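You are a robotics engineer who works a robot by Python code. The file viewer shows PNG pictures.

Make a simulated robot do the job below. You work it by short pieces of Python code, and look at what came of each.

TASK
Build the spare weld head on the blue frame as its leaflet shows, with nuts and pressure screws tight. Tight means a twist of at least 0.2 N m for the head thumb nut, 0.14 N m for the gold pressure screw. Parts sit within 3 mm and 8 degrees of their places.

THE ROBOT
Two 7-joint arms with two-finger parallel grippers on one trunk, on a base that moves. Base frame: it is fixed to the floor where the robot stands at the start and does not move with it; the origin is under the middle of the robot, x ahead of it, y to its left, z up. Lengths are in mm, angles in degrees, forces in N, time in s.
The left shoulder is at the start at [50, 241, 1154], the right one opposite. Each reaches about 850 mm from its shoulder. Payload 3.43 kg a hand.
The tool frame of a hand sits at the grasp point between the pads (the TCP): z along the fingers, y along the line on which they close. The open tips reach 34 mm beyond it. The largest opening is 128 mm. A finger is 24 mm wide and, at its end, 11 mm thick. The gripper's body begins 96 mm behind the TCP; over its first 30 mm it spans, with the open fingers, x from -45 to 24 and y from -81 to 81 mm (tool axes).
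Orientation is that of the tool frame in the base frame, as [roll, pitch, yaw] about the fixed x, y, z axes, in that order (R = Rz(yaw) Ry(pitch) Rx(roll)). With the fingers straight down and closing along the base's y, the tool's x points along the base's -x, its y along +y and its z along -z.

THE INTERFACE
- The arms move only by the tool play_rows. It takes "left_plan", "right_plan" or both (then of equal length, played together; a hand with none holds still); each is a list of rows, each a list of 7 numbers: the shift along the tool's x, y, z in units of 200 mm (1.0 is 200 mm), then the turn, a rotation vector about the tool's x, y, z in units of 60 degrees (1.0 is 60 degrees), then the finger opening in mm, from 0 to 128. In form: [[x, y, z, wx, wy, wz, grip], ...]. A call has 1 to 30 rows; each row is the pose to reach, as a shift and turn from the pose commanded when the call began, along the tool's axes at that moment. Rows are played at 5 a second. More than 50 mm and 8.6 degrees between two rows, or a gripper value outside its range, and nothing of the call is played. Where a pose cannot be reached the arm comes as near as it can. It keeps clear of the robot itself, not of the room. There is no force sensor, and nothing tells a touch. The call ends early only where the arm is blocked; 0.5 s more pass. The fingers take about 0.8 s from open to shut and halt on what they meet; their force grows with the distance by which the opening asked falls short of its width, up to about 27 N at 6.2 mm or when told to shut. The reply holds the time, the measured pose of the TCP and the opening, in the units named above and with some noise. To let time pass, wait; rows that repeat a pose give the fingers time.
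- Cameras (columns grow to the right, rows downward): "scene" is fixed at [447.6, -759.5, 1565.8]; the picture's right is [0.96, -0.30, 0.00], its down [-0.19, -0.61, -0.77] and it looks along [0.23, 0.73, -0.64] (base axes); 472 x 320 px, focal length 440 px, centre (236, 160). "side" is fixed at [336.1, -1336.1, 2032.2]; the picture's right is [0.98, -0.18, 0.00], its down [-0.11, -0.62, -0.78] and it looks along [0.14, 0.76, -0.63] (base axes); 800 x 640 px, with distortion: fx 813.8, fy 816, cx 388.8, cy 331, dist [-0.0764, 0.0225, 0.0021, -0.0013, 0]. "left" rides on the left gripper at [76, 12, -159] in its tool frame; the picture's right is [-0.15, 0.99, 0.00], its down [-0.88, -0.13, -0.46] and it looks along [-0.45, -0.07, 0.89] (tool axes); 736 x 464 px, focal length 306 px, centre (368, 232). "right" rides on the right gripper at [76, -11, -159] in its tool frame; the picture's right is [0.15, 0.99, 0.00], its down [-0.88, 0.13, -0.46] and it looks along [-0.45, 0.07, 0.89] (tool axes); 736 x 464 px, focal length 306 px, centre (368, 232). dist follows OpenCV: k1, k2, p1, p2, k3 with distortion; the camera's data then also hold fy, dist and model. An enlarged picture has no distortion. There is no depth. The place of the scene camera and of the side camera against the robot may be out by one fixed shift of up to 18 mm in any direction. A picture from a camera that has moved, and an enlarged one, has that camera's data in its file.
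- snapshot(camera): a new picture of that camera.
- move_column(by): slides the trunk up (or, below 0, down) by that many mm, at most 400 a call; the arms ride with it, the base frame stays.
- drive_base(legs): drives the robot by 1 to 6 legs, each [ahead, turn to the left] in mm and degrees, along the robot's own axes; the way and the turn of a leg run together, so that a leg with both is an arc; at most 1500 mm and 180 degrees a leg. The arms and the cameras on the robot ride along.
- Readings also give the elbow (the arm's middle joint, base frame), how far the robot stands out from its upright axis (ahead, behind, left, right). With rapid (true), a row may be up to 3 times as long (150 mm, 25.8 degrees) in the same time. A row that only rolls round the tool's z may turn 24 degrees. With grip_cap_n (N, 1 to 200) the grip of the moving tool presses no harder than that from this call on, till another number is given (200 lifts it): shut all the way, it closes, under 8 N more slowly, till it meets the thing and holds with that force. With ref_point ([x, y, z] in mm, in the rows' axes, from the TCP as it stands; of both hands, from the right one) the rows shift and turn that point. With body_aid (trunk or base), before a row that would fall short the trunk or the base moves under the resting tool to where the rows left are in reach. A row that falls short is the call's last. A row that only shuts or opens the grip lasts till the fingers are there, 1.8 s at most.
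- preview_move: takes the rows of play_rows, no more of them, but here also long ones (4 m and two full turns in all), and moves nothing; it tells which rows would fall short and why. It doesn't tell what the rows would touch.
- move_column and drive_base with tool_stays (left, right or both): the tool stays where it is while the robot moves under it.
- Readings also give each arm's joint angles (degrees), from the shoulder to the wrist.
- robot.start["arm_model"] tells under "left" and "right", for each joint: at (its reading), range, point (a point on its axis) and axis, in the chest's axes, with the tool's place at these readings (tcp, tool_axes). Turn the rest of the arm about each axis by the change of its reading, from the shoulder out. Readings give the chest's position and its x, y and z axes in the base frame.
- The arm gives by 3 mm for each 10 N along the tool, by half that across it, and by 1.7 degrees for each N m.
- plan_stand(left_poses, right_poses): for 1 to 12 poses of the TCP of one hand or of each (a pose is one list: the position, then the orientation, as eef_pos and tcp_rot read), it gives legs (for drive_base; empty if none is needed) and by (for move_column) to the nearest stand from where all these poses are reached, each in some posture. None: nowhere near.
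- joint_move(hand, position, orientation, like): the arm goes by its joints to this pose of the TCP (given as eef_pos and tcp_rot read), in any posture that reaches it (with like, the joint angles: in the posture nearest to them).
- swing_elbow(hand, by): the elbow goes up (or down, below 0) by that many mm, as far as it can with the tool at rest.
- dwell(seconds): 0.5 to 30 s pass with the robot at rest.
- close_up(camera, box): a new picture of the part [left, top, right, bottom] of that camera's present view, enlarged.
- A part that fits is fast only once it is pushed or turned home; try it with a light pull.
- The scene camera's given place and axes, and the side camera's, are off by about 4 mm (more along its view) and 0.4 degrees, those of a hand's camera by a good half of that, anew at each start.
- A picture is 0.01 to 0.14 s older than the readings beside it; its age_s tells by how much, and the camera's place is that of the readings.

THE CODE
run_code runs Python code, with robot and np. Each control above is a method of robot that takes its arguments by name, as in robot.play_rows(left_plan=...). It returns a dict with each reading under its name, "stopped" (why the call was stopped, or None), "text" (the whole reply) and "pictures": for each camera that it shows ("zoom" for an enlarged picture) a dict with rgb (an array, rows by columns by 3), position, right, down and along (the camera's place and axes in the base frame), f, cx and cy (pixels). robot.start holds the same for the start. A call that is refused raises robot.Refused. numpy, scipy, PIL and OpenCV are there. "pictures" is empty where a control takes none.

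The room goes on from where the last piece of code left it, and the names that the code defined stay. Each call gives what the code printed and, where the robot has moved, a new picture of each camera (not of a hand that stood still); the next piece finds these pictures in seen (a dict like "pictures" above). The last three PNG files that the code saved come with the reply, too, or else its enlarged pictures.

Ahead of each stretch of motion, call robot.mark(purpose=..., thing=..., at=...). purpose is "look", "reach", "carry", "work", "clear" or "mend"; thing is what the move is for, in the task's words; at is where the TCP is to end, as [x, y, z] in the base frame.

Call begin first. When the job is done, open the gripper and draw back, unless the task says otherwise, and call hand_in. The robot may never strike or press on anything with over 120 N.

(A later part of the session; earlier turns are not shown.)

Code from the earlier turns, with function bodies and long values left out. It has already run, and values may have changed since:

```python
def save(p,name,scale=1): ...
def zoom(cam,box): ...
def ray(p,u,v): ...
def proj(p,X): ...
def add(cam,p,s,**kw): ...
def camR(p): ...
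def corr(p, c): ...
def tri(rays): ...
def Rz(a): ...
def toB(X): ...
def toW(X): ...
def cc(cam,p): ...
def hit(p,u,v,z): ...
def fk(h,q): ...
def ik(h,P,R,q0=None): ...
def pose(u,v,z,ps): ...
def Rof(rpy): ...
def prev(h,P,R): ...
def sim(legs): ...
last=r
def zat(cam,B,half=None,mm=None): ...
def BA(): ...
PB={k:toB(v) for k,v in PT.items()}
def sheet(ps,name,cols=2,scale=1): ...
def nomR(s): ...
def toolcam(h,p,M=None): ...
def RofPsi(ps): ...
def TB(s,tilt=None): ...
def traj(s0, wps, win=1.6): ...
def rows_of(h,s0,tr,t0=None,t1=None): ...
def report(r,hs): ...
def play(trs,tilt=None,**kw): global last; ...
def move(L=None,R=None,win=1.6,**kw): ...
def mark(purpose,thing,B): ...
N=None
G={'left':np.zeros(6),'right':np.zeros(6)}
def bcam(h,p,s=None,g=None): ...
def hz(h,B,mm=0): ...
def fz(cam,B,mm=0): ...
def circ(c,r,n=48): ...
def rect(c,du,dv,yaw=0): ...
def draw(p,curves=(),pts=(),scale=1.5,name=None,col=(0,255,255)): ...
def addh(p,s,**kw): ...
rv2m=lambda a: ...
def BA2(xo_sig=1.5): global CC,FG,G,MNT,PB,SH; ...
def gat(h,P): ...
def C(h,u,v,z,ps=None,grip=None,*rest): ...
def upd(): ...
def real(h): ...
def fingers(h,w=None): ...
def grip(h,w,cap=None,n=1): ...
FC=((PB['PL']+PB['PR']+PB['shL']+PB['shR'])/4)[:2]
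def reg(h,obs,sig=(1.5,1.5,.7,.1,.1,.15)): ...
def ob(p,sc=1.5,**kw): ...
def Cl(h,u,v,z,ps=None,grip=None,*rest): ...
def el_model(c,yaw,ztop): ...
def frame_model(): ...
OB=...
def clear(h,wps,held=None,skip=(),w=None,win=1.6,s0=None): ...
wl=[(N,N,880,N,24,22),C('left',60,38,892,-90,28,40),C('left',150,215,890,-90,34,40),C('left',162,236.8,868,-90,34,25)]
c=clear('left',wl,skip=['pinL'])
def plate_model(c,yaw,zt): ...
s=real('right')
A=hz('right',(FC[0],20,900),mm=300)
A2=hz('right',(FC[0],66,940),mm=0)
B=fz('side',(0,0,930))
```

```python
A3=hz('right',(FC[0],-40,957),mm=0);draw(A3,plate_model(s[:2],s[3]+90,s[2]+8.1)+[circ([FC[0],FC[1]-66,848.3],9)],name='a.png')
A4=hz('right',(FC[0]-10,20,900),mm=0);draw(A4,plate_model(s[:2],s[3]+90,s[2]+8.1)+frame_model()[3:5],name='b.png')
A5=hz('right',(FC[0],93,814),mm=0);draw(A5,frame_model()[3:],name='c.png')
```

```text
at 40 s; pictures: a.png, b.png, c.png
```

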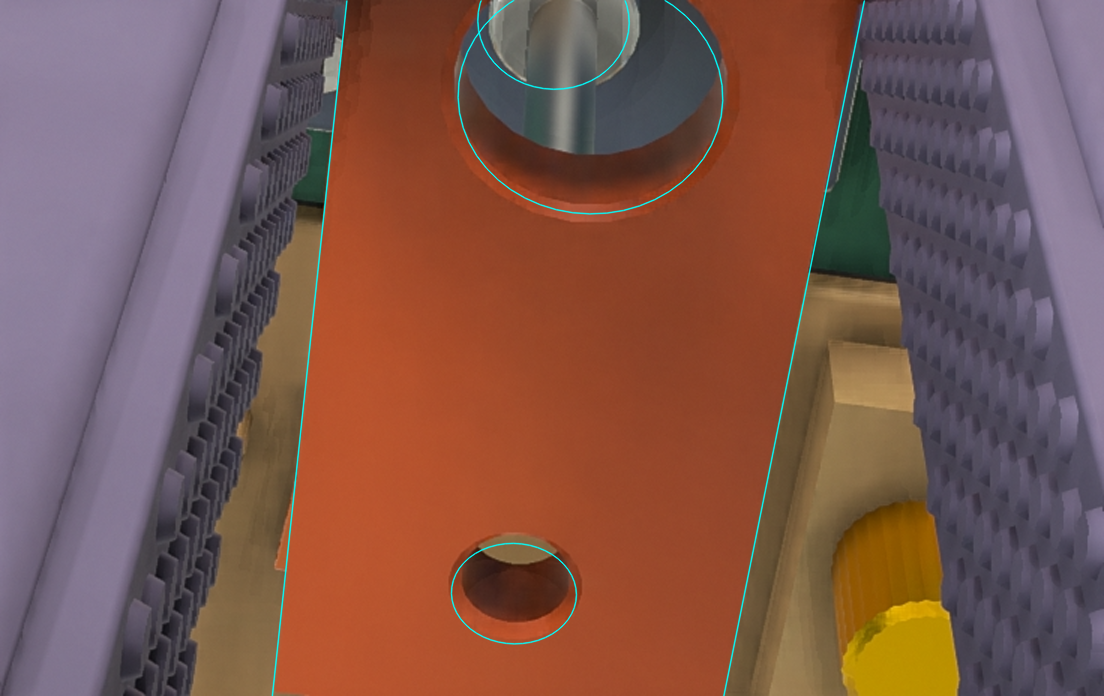

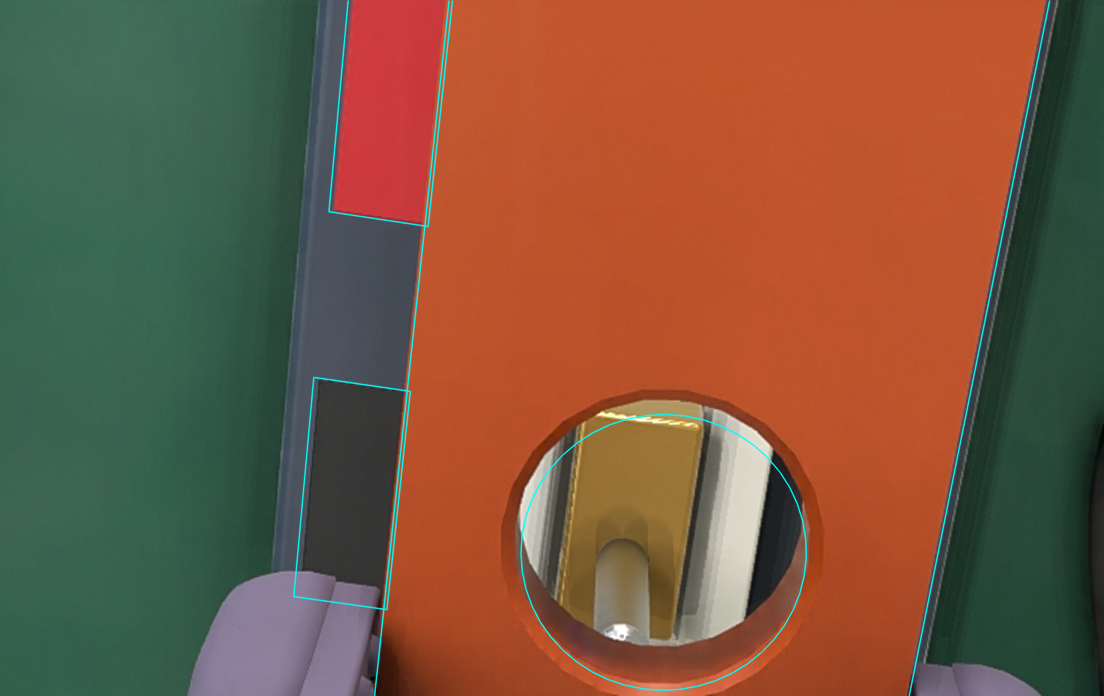

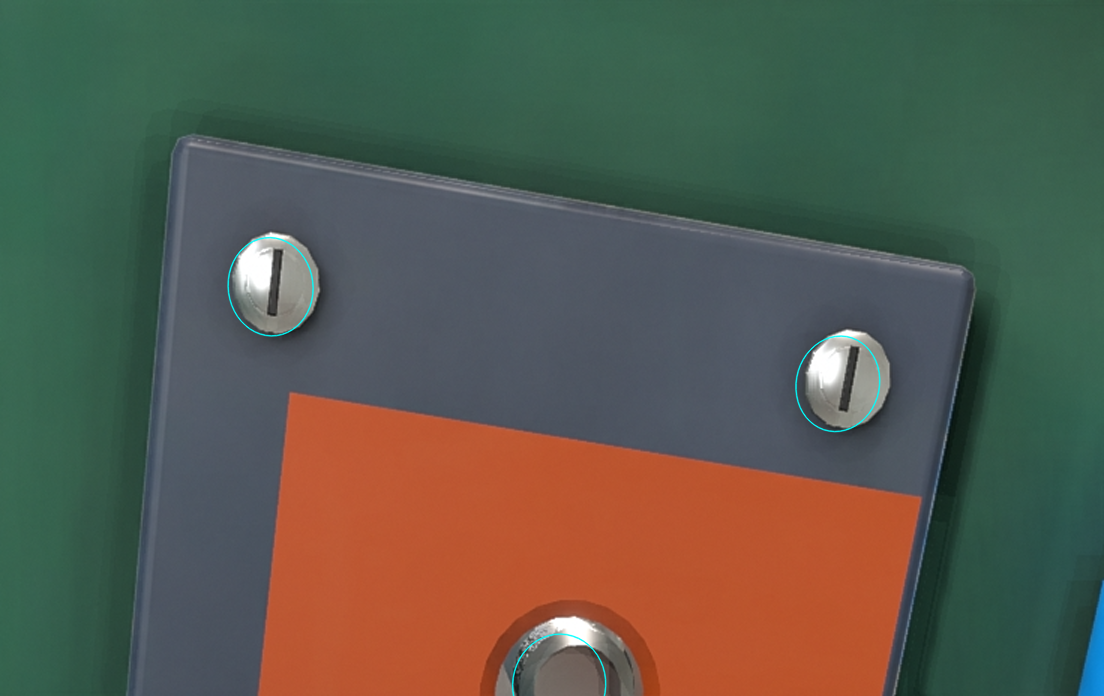

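```python
PB['PL']=np.array([FC[0],FC[1]+66,937.]);PB['PR']=np.array([FC[0],FC[1]-66,937.])
obs=ob(A5,sFL=(275,283),sBL=(849,379))+ob(A2,PL=(561,325),rFL=(139,468))+ob(A4,rFR=(333,211),kFL=(319,379))+ob(A3,shR=(565,21))
reg('right',obs,sig=(1.5,1.5,1.2,.1,.1,.15));s=real('right')
zt=s[2]+8.1
n1=hit(bcam('right',A2['raw']),560/1.5,333/1.5,zt);n2=hit(bcam('right',A3['raw']),515/1.5,587/1.5,zt);n3=hit(bcam('right',A4['raw']),662/1.5,544/1.5,zt)
print(n1,n2,n3,(n1+n2)/2,FC,np.degrees(np.arctan2(-(n1-n2)[0],(n1-n2)[1])),np.linalg.norm(n1-n2))
```

```text
G [-1.51  0.87  0.04 -0.04  0.05 -0.18] (model [-0.69  0.8   0.86  0.13  0.05 -0.05] ) rms px 1.7242679846070912 real [ -2.7    1.45 948.18 -90.13]
[ -2.87  67.9  956.28] [ -2.85 -63.93 956.28] [ -2.9   21.31 956.28] [ -2.86   1.99 956.28] [-1.88  1.37] 0.009992174310651643 131.8332287884042
at 40 s; pictures: none, as the robot has not moved
```

```python
tg=s[:2]+(FC-(n1+n2)[:2]/2)
move(R=[Cl('right',*tg,943,N,0,5),Cl('right',*tg,925,N,0,8),Cl('right',*tg,862,N,0,18),Cl('right',*tg,849.3,N,0,8)]);s=real('right')
A=hz('right',(FC[0],20,850),mm=300);draw(A,plate_model(FC,0,858.3)+frame_model()[3:],name='a.png',scale=2)
B=fz('side',(0,0,860));draw(B,plate_model(FC,0,858.3),name='c.png')
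```

```text
right cmd [ -0.2  -0.  849.3 -90.    0. ] err [-0.2  0.4  1.5] [ 0.   -0.   -0.09] w 37.6 j [  92    8 -100   99  -89   80    3]
t 42.0 stopped None chest [-375.7  -44.7 1160.8]
at 42 s; pictures: scene, right, side, a.png, c.png
```

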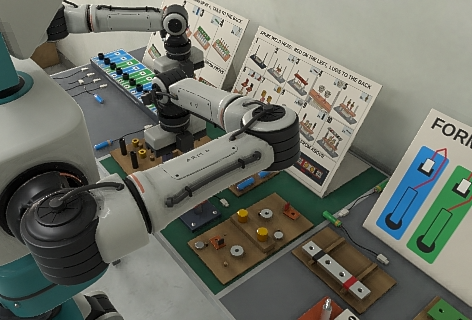

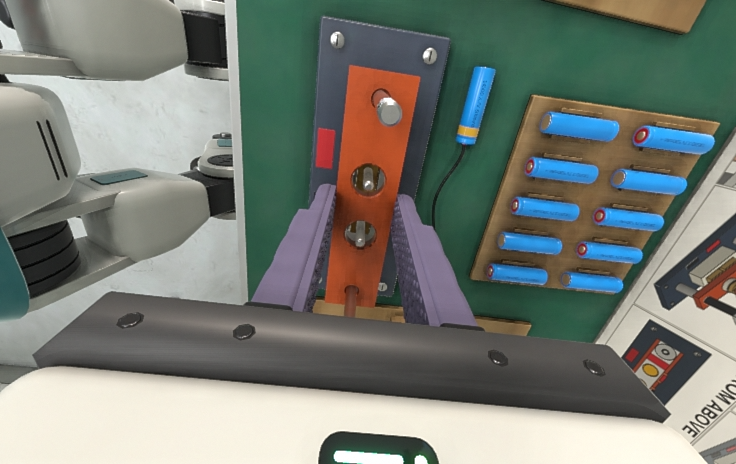

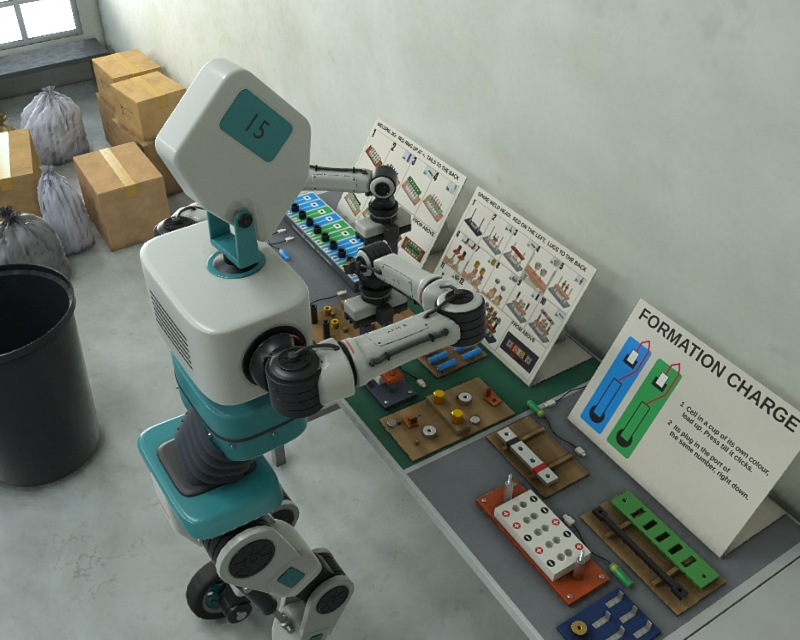

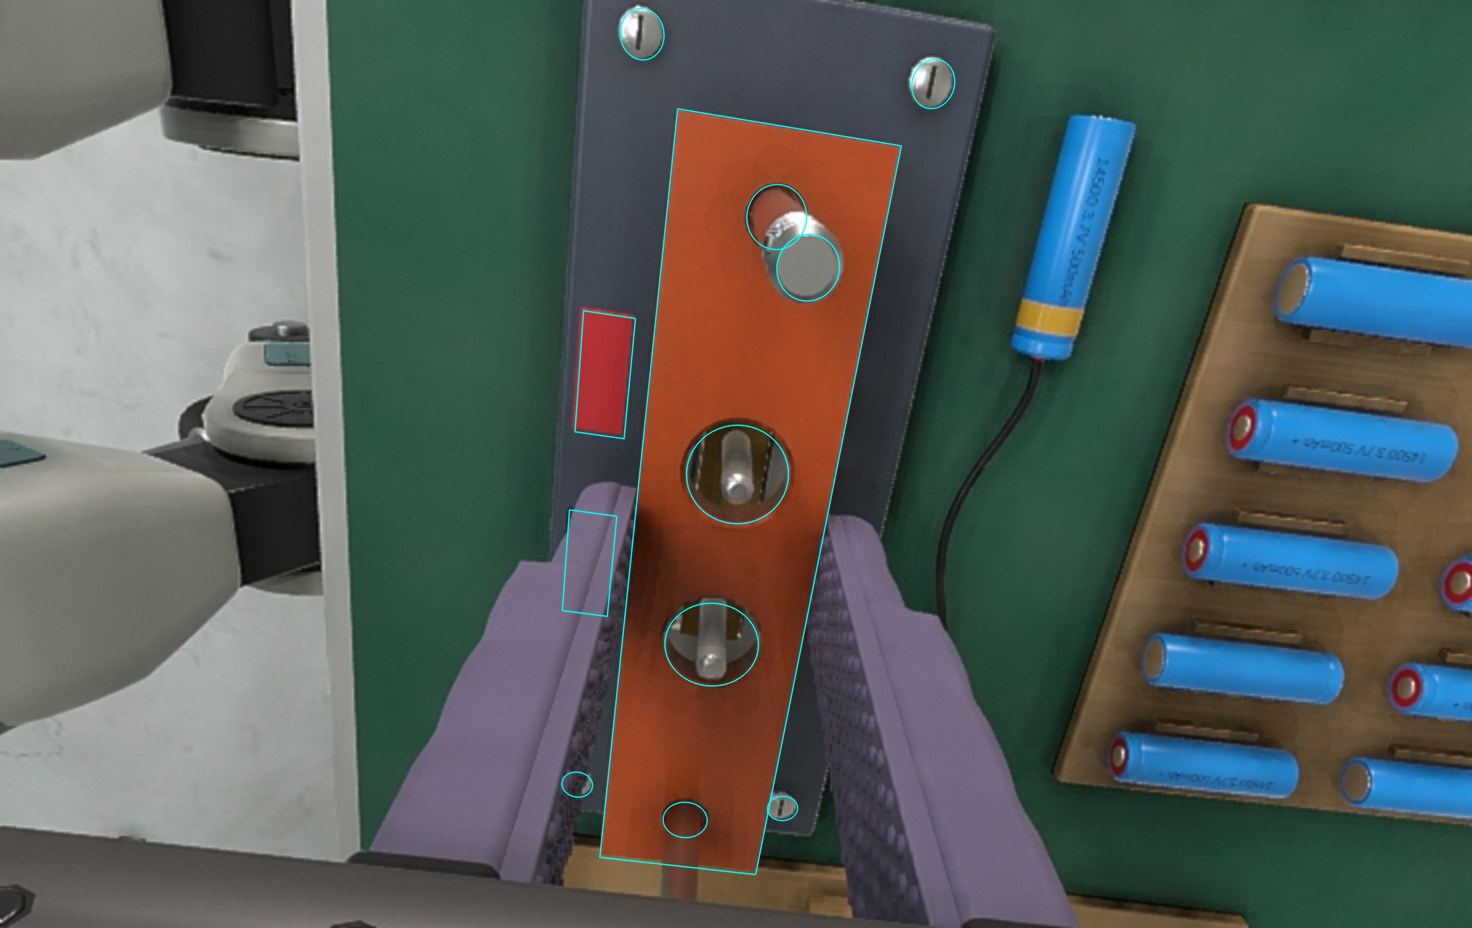

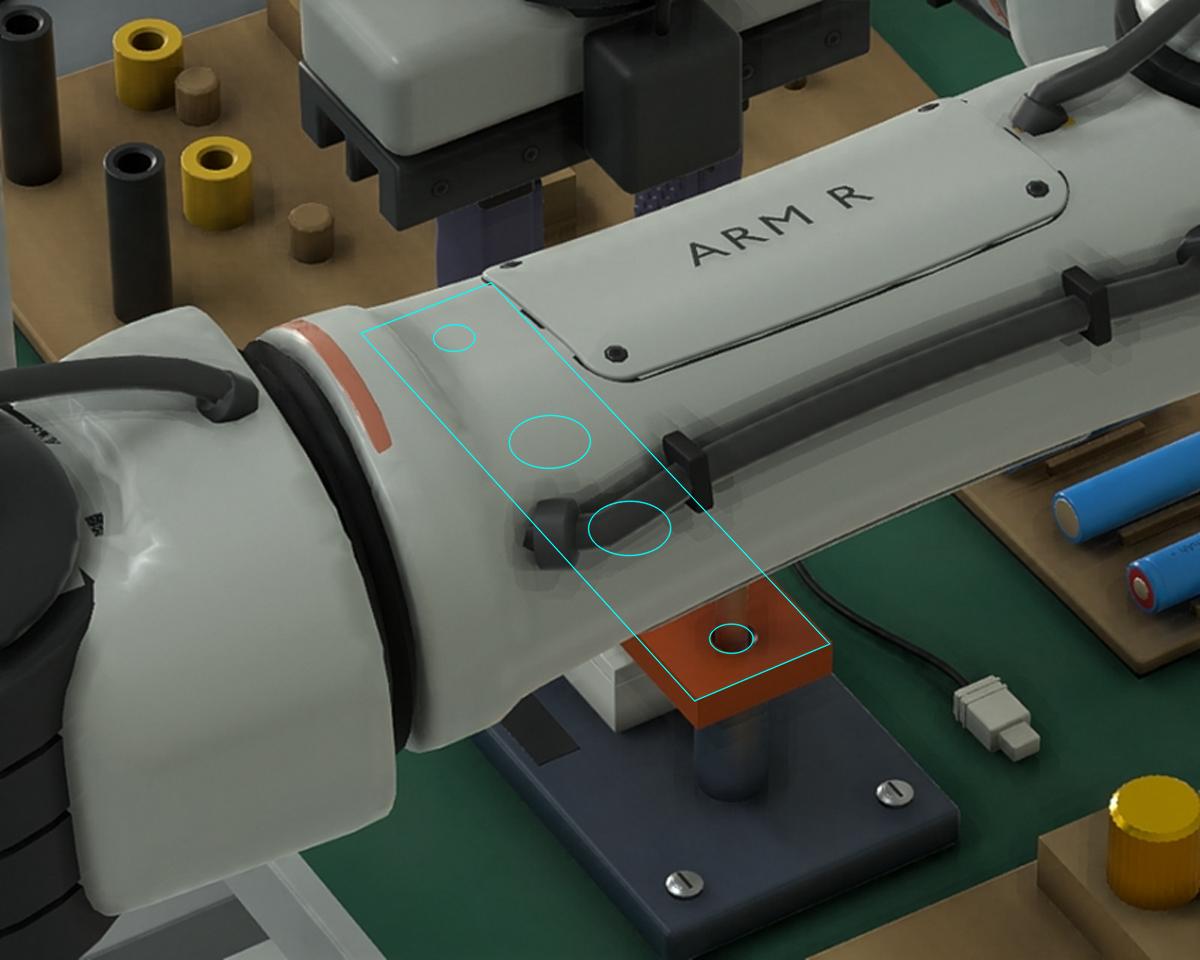

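```python
mark('clear','orange plate',(FC[0],FC[1],885))
grip('right',47)
OB['lugR']=(167.6,-188.4,8,833);OB['lugK']=(-19.5,-178,8,833.5)
wr=[(N,N,884,N,47,20),C('right',75,-15,895,-88,40,40),C('right',167.6,-188.4,885,-81.6,28,40),C('right',167.6,-188.4,862,-81.6,28,20)]
c=clear('right',wr,skip=['pinL','pinR']);assert min(c.values(),default=99)>3
wl=[C('left',162.5,236.6,840,-90,35,16),C('left',162.5,236.6,818,-90,35,12)]
c=clear('left',wl,skip=['buA']);assert min(c.values(),default=99)>2
mark('reach','first white bush',(162.5,236.6,818))
move(L=wl,R=wr)
grip('left',0,15);upd();s=real('left')
B=hz('left',(162,236,824),mm=0);draw(B,[circ([s[0],s[1],823.6],r) for r in(13.5,7.7)],name='a.png')
def lug_model(c,yaw,z0):
    "c hole centre, yaw: direction from hole to tab (0 = +u), z0 top of its plate"
    R=Rz(yaw);c3=np.array([c[0],c[1],z0])
    return [rect(c3+R@[3.7,0,0],33,24,yaw),circ(c3,4.6),rect(c3+R@[18.4,0,22.3],4,15,yaw)]
A=hz('right',(169,-200,820),mm=0);draw(A,lug_model(PB['lugR'],98.4,810.7)+fingers('right'),name='b.png')
C5=fz('side',(168,-198,820));draw(C5,lug_model(PB['lugR'],98.4,810.7),name='c.png')
```

```text
right cmd [ -0.2  -0.  849.3 -90.   47. ] err [-0.7  1.2  0.2] [ 0.   -0.   -0.09] w 46.4 j [  92    8 -100   99  -89   80    3]
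t 42.8 stopped None chest [-375.6  -44.7 1160.7]
rows 12 near {}
rows 6 near {'plA': 9.0, 'pfA': 1.7}
Traceback (most recent call last):
  File "code34", line 8, in <module>
    c=clear('left',wl,skip=['buA']);assert min(c.values(),default=99)>2
                                           ^^^^^^^^^^^^^^^^^^^^^^^^^^^^
AssertionError
at 43 s; pictures: scene, right, side
```

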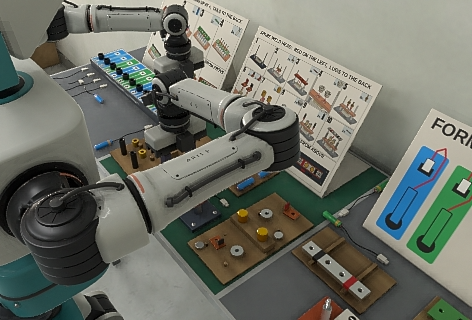

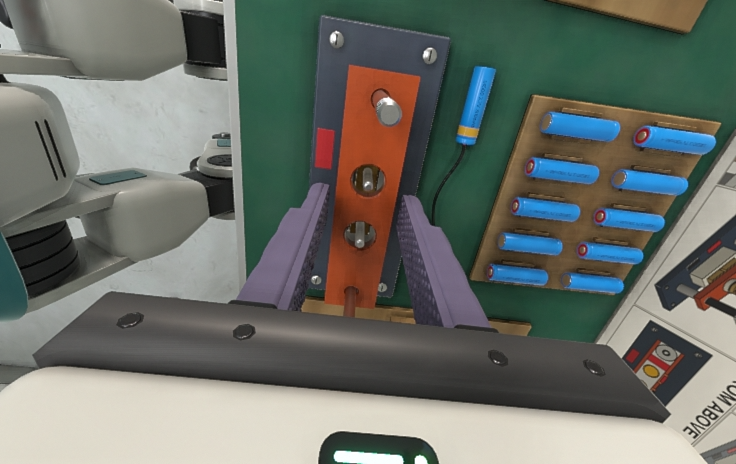

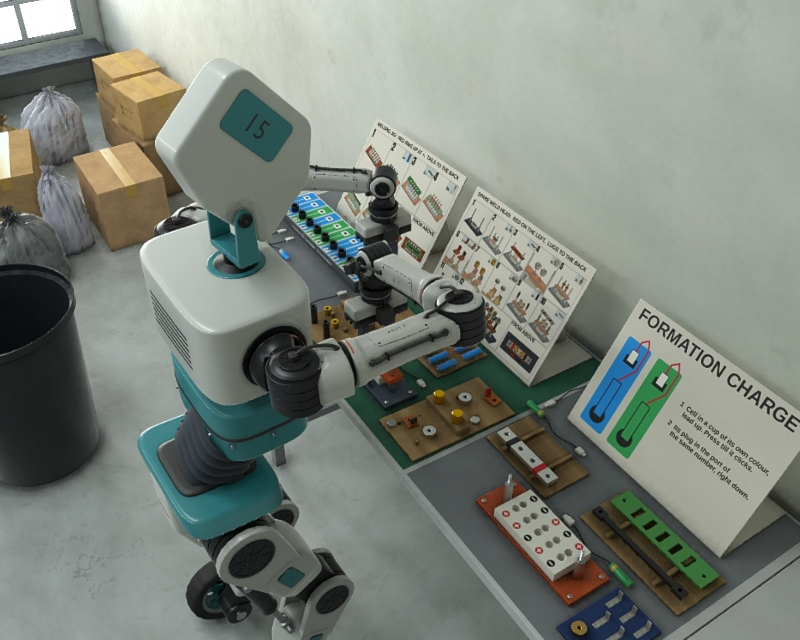

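```python
wl=[C('left',162.7,236.6,840,-90,33.5,16),C('left',162.7,236.6,818,-90,33.5,12)]
wl=[w[:4]+(34,)+w[5:] for w in wl]
wl=[C('left',163.2,236.6,840,-90,34,16),C('left',163.0,236.6,818,-90,34,12)]
c=clear('left',wl,skip=['buA']);assert min(c.values(),default=99)>2
mark('reach','first white bush',(162.5,236.6,818))
move(L=wl,R=wr)
grip('left',0,15);upd();s=real('left')
B=hz('left',(162,236,824),mm=0);draw(B,[circ([s[0],s[1],823.6],r) for r in(13.5,7.7)],name='a.png')
def lug_model(c,yaw,z0):
    "c hole centre, yaw: direction from hole to tab (0 = +u), z0 top of its plate"
    R=Rz(yaw);c3=np.array([c[0],c[1],z0])
    return [rect(c3+R@[3.7,0,0],33,24,yaw),circ(c3,4.6),rect(c3+R@[18.4,0,22.3],4,15,yaw)]
A=hz('right',(169,-200,820),mm=0);draw(A,lug_model(PB['lugR'],98.4,810.7)+fingers('right'),name='b.png')
C5=fz('side',(168,-198,820));draw(C5,lug_model(PB['lugR'],98.4,810.7),name='c.png')
```

```text
rows 6 near {'plA': 9.8, 'pfA': 2.4}
left cmd [163.8 237.5 816.8 -90.   34. ] err [-0.4 -1.8  0.9] [-0.1   0.1   0.26] w 33.0 j [ 83  40 -91  76  86 -83 -55]
right cmd [ 168.5 -189.3  861.7  -81.6   28. ] err [-0.7 -0.2 -0.2] [0.38 0.16 0.21] w 28.8 j [ 92  30 -98  80 -87  83 -47]
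t 45.9 stopped None chest [-375.4  -43.4 1157.9]
left cmd [163.8 237.5 816.8 -90.    0. ] err [-0.4 -1.8  1. ] [-0.    0.1   0.26] w 25.3 j [ 83  40 -91  76  86 -83 -55]
t 47.1 stopped None chest [-375.4  -43.4 1157.9]
at 47 s; pictures: scene, right, left, side, a.png, b.png, c.png
```

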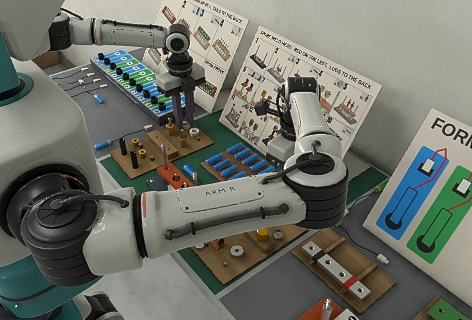

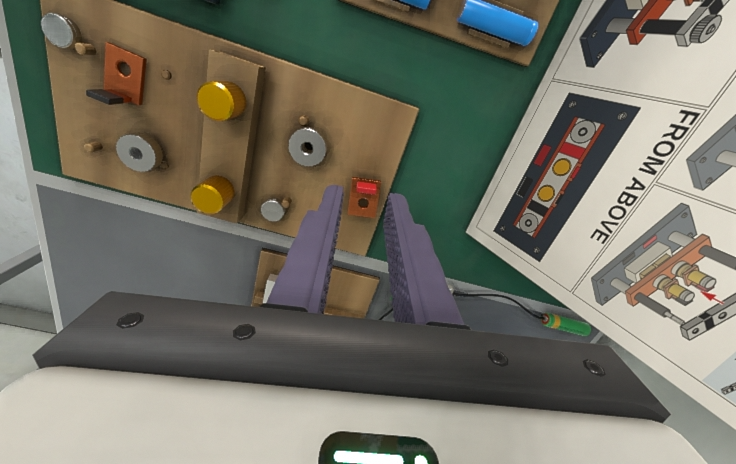

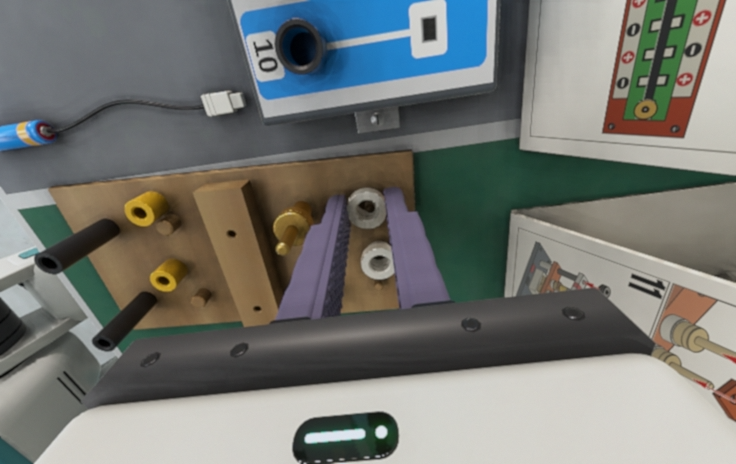

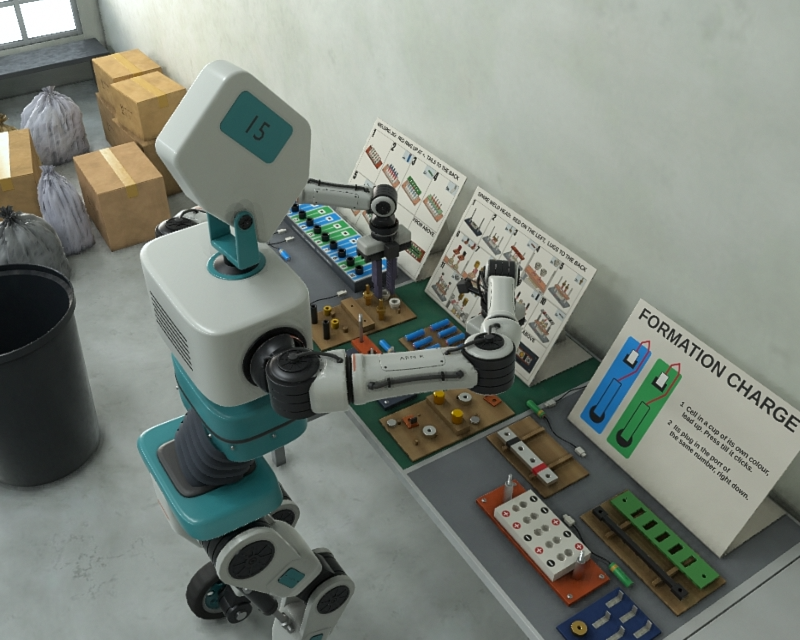

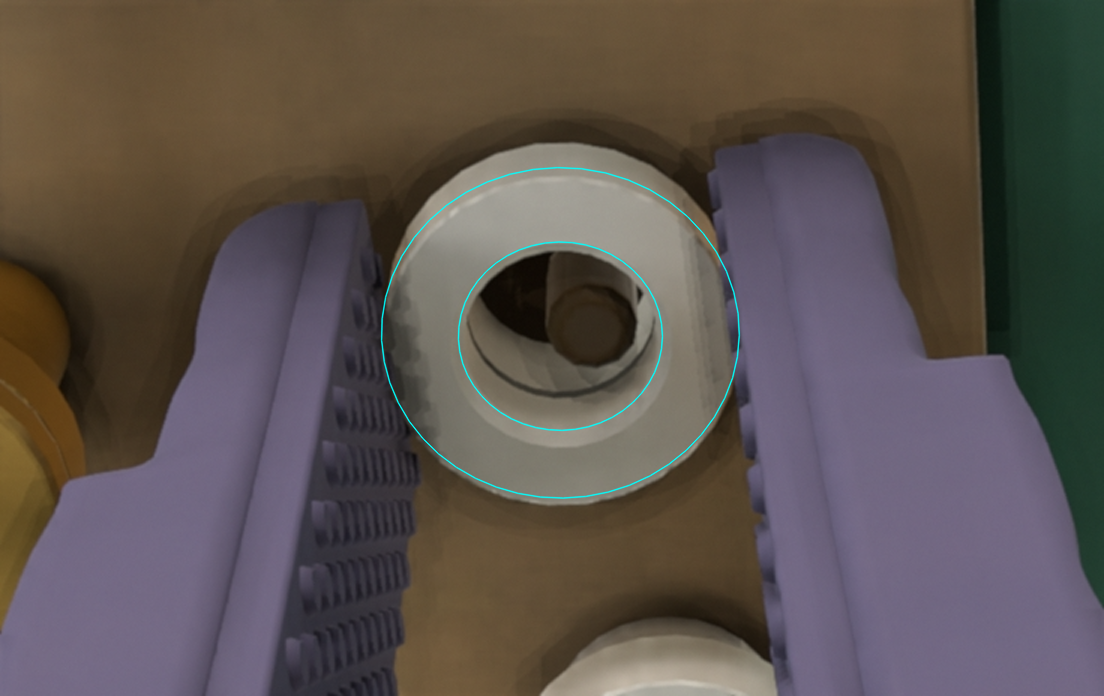

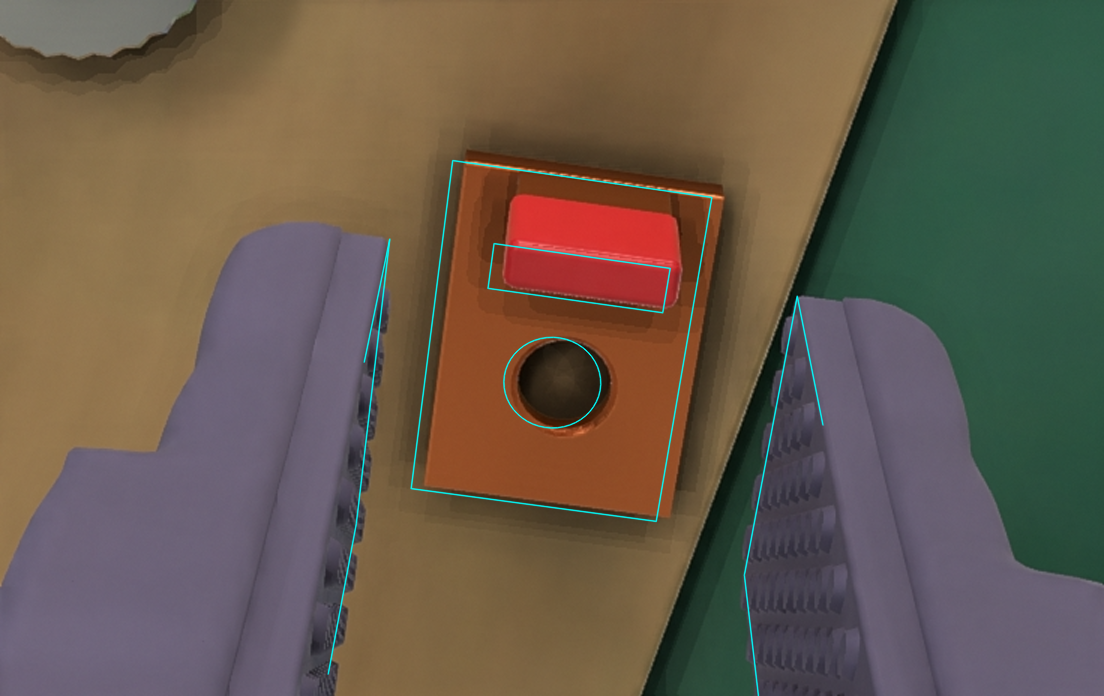

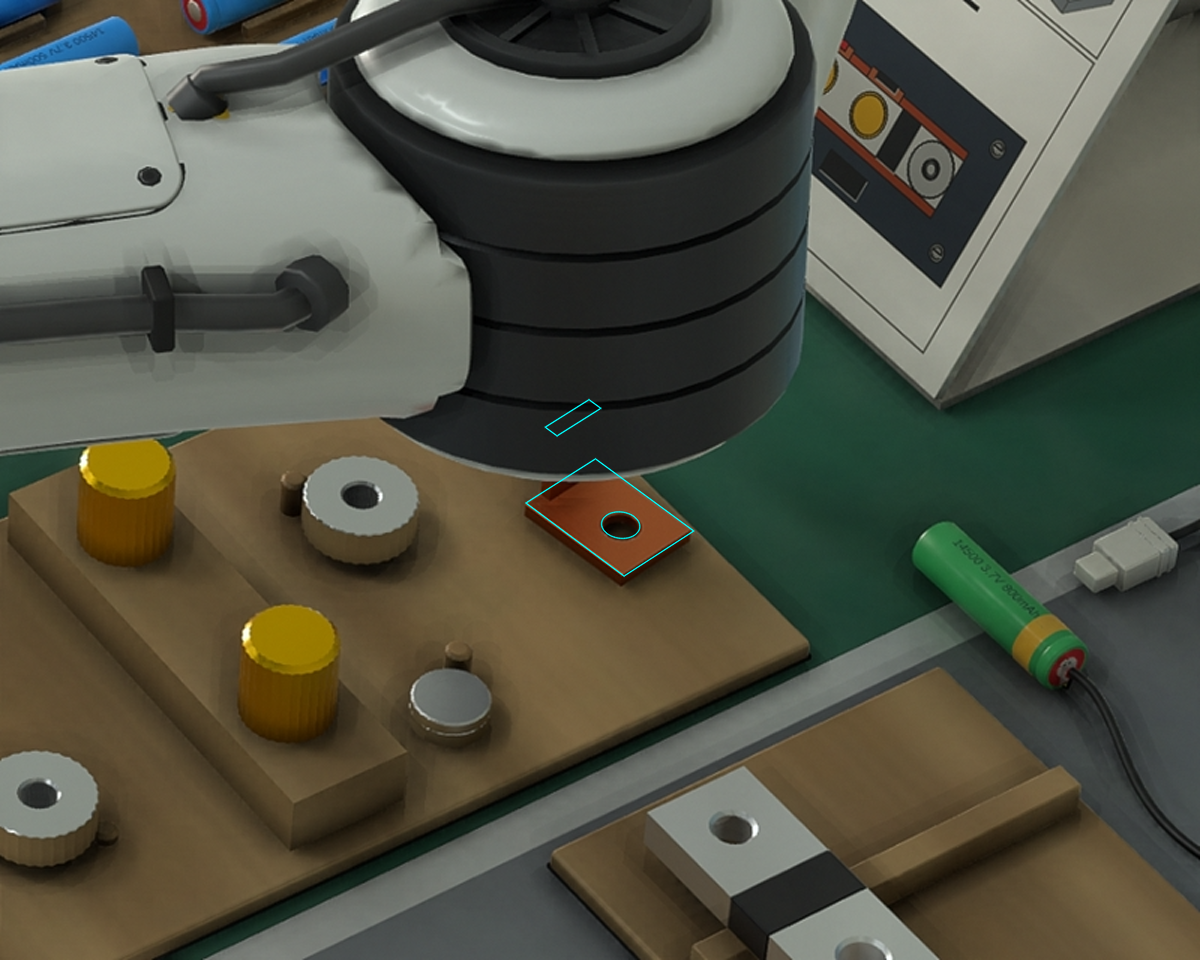

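```python
OB.pop('buA');OB['plate']=(FC[0],FC[1],19,858.3)
GL=np.array([-1.4,-.7,1.2,-.04,-.12,.1])   # offset last measured at the frame
G['left']=GL.copy();tg=(FC[0],FC[1]-19+0.75)
wl=[(N,N,848,N,0,15),C('left',140,150,895,-90,0,40),Cl('left',45,5,900,-90,0,40),Cl('left',*tg,891,-90,0,22)]
c=clear('left',wl,held=(13,13.5),w=26);assert min(c.values(),default=99)>3
mark('carry','first white bush into the right hole',(*tg,861))
move(L=wl);s=real('left')
HL=np.r_[FC[0],FC[1]+19];HR=np.r_[FC[0],FC[1]-19]
def c3(c,z): return np.array([c[0],c[1],z])
A=hz('left',(FC[0],5,870),mm=150);draw(A,plate_model(FC,0,858.3)+frame_model()[3:5]+[circ(c3(HL,871.5),3),circ(c3(HR,871.5),3),circ([s[0],s[1]-.75,s[2]+5.6],13)],name='a.png',scale=2)
```

```text
rows 13 near {'pinR': 6.0, 'plA': 11.6, 'plB': 10.2, 'pfA': 6.3, 'buB': 10.7}
left cmd [ -0.5 -16.2 889.8 -90.1   0. ] err [ 0.5 -0.8  1.1] [-0.   -0.1  -0.24] w 25.3 j [ 90  17 -90 106  90 -90  -3]
t 50.4 stopped None chest [-375.6  -43.3 1160. ]
at 50 s; pictures: scene, left, side, a.png
```

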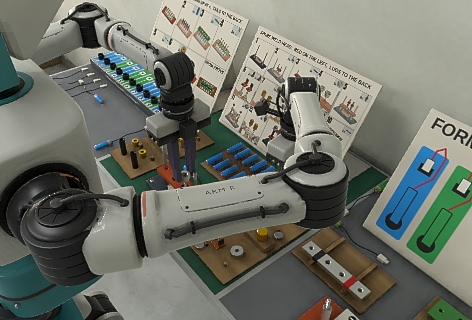

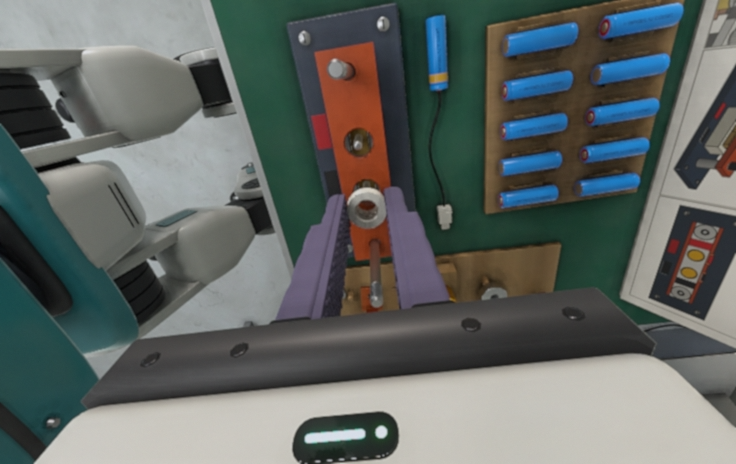

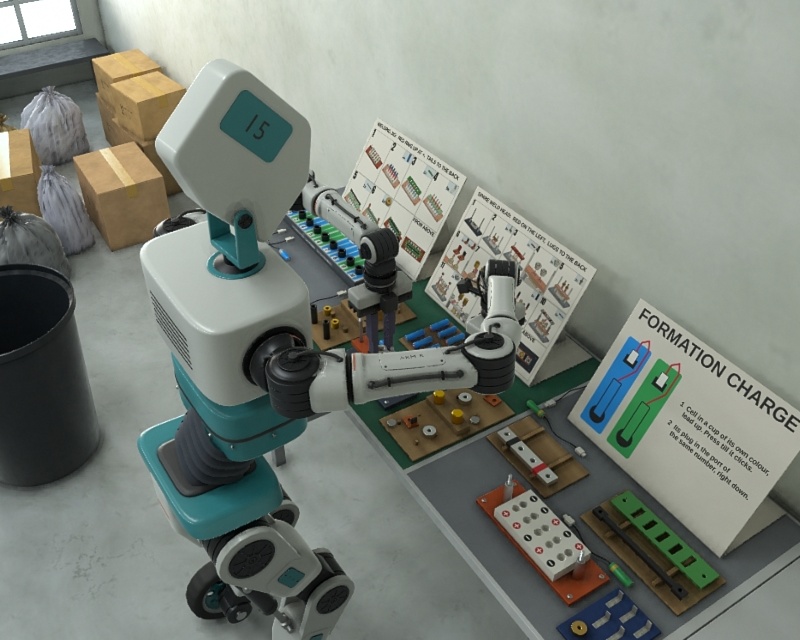

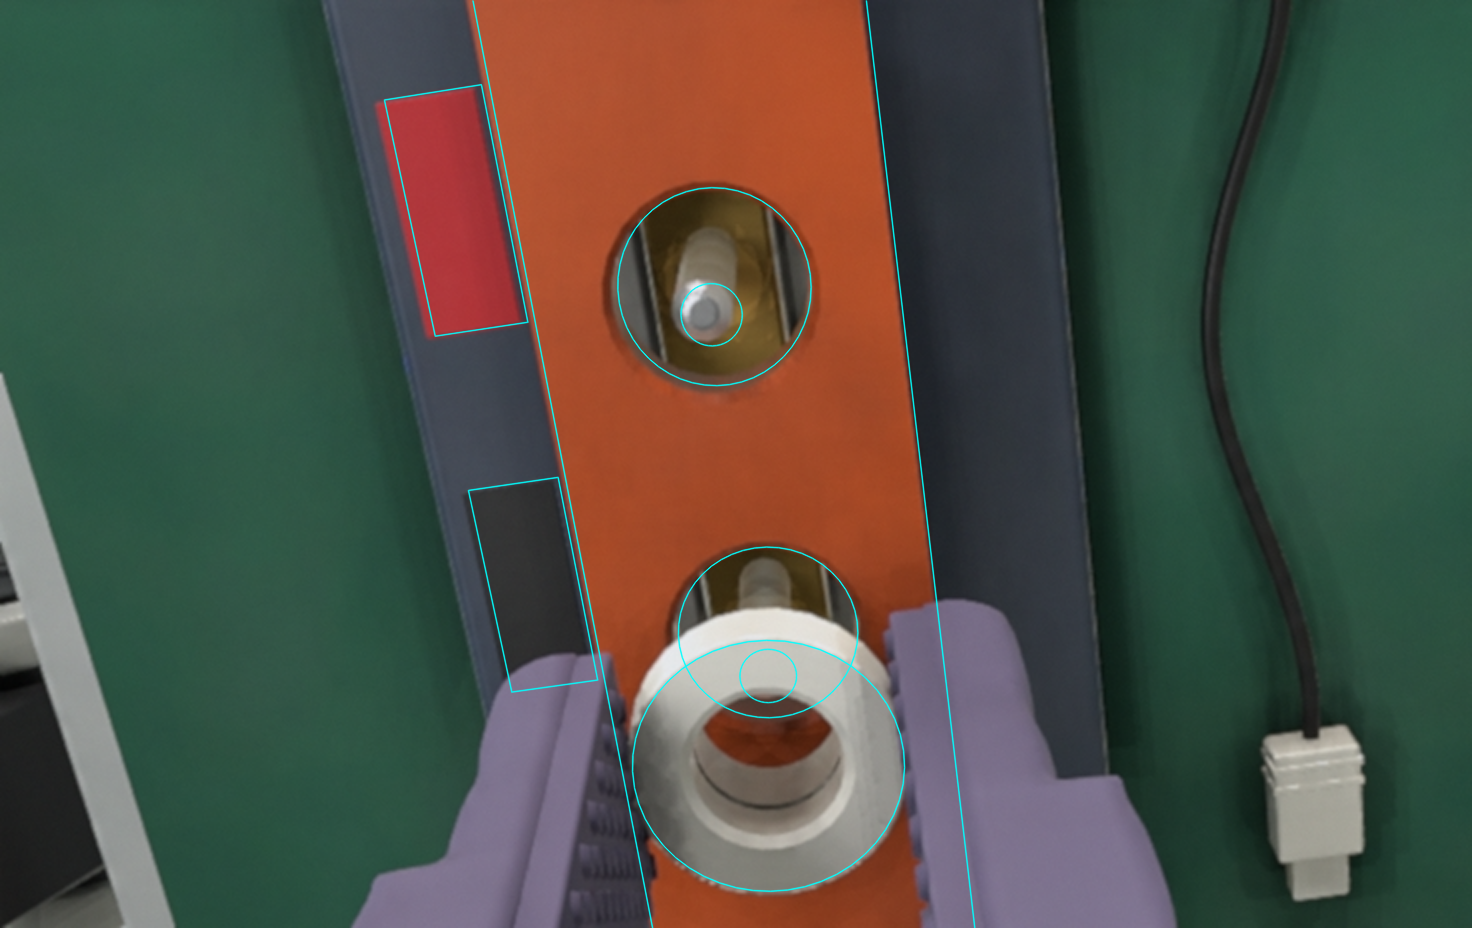

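```python
G['left'][0]+=0.4
move(L=[Cl('left',*tg,875,-90,0,10),Cl('left',*tg,858.8,-90,0,7)]);s=real('left')
A=hz('left',(FC[0],-5,865),mm=110);draw(A,plate_model(FC,0,858.3)+frame_model()[3:5]+[circ(c3(HR,871.5),3),circ([s[0],s[1]-.75,s[2]+5.6],13)],name='a.png',scale=1.5)
B=fz('scene',(0,0,865));draw(B,[circ(c3(HR,865.3),13)],scale=2,name='b.png')
```

```text
left cmd [ -0.9 -16.2 857.6 -90.1   0. ] err [-0.9 -1.8  2. ] [-0.1  -0.2  -0.24] w 25.3 j [ 87  17 -92 106  86 -88  -3]
t 51.8 stopped None chest [-375.7  -43.3 1160.1]
at 52 s; pictures: scene, left, side, a.png, b.png
```

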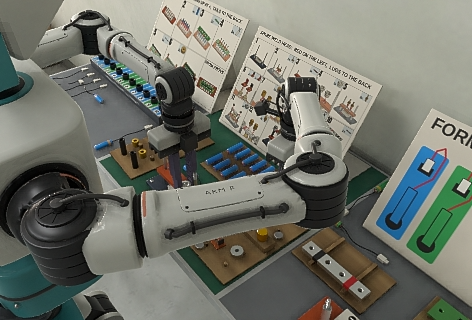

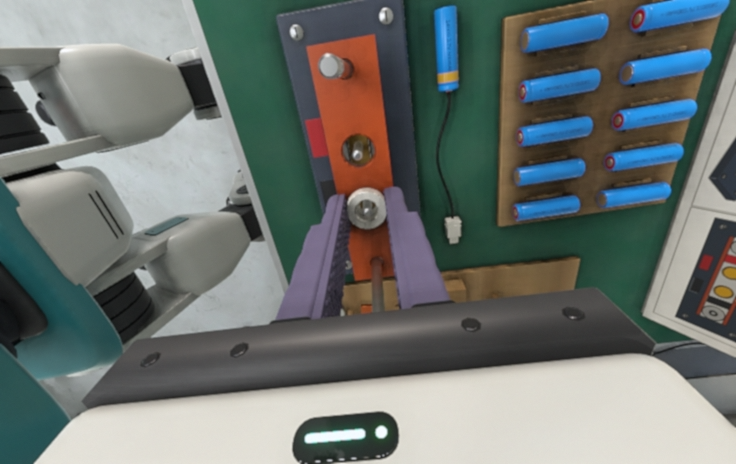

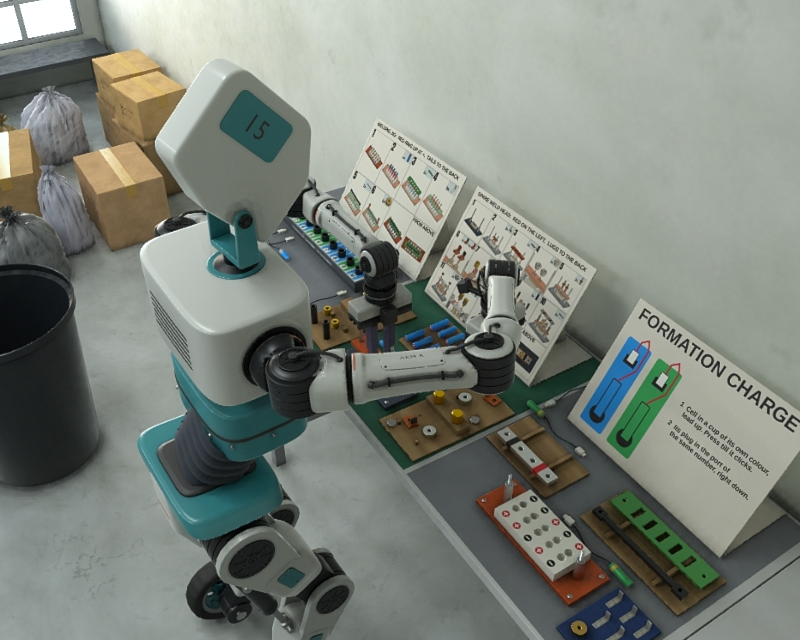

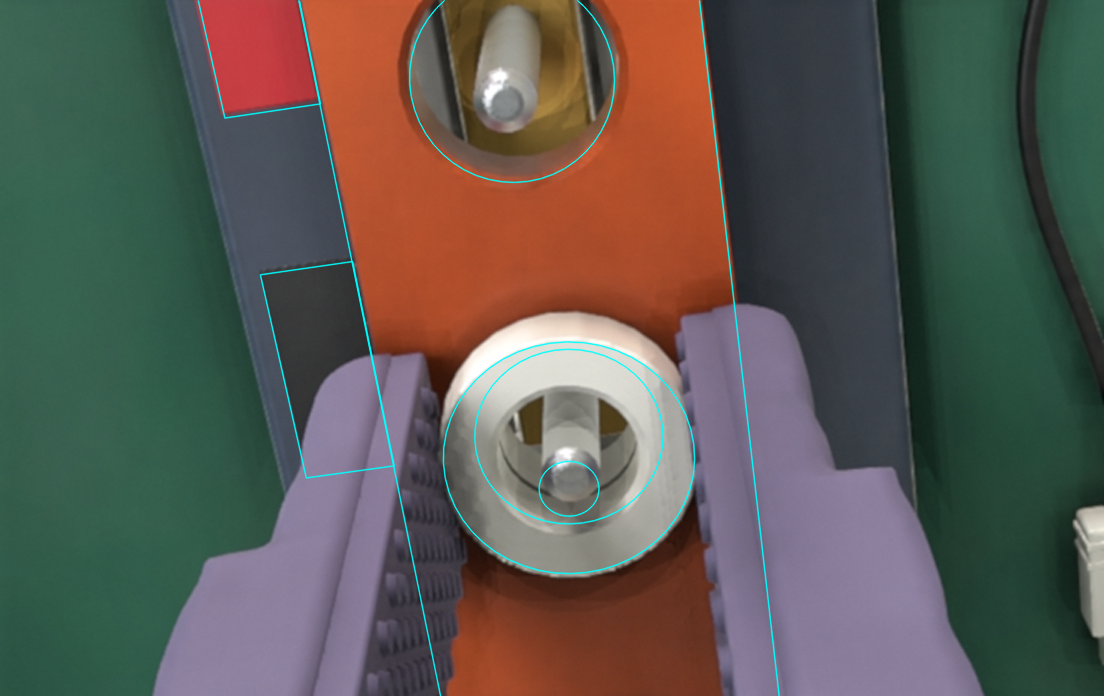

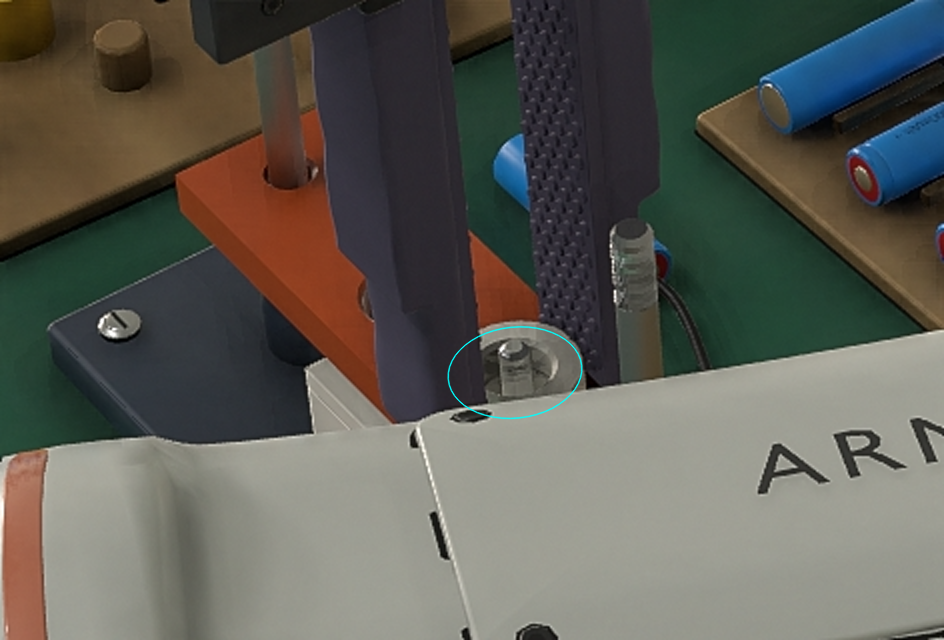

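```python
mark('clear','first white bush',(*HR,885))
grip('left',35)
OB['bushR']=(*HR,13,866.5)
mark('reach','second white bush',(166.8,192.6,818))
wl=[(N,N,884,N,35,20),C('left',62,10,892,-90,35,40),C('left',160,165,880,-90,35,40),C('left',166.8,192.6,848,-90,35,28),C('left',166.8,192.6,818,-90,35,14)]
c=clear('left',wl,skip=['buB','bushR','plate']);assert min(c.values(),default=99)>2
move(L=wl);grip('left',0,15);upd();s=real('left');OB.pop('buB')
B=hz('left',(166,193,824),mm=0);draw(B,[circ([s[0],s[1],823.6],r) for r in(13,7.7)],name='b.png')
assert 24<last['left_gripper_width']<27
G['left']=GL+[.3,0,0,0,0,0];tg=HL.copy()
wl=[(N,N,846,N,0,16),C('left',135,125,893,-90,0,40),Cl('left',55,24,898,-90,0,40),Cl('left',*tg,891,-90,0,22)]
c=clear('left',wl,held=(13,13.5),w=26);assert min(c.values(),default=99)>3
mark('carry','second white bush into the left hole',(*tg,860))
move(L=wl);s=real('left')
A=hz('left',(FC[0],30,870),mm=150);draw(A,plate_model(FC,0,858.3)+frame_model()[3:]+[circ(c3(HL,871.5),3),circ(c3(HR,871.5),3),circ([s[0],s[1],s[2]+5.6],13)],name='a.png',scale=2)
```

```text
left cmd [ -0.9 -16.2 857.6 -90.1  35. ] err [-0.  -0.9  1.2] [-0.1  -0.2  -0.24] w 35.6 j [ 87  17 -92 106  86 -88  -3]
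t 52.6 stopped None chest [-375.6  -43.3 1160. ]
rows 13 near {'pinR': 8.9, 'plB': 10.6, 'pfB': 10.9, 'pg3': 14.5, 'pinL': 13.7}
left cmd [167.6 193.5 816.7 -90.   35. ] err [-0.8 -0.7  0.8] [-0.1  -0.2  -0.34] w 35.6 j [ 83  34 -93  76  86 -82 -51]
t 55.7 stopped None chest [-374.9  -42.6 1163.6]
left cmd [167.6 193.5 816.7 -90.    0. ] err [-1.9  0.4  0.7] [-0.1  -0.1   0.36] w 25.3 j [ 83  34 -93  76  86 -82 -50]
t 56.8 stopped None chest [-374.8  -42.6 1163.5]
rows 12 near {'plB': 8.7, 'pfB': 13.1, 'pg3': 7.9, 'pinL': 6.0, 'bushR': 11.9}
left cmd [ -0.8  21.1 889.8 -90.1   0. ] err [-0.2  0.2  0. ] [-0.1   0.1   0.06] w 25.5 j [ 89  24 -89 111  89 -91  -5]
t 59.6 stopped None chest [-375.4  -44.8 1160.7]
at 60 s; pictures: scene, left, side, b.png, a.png
```

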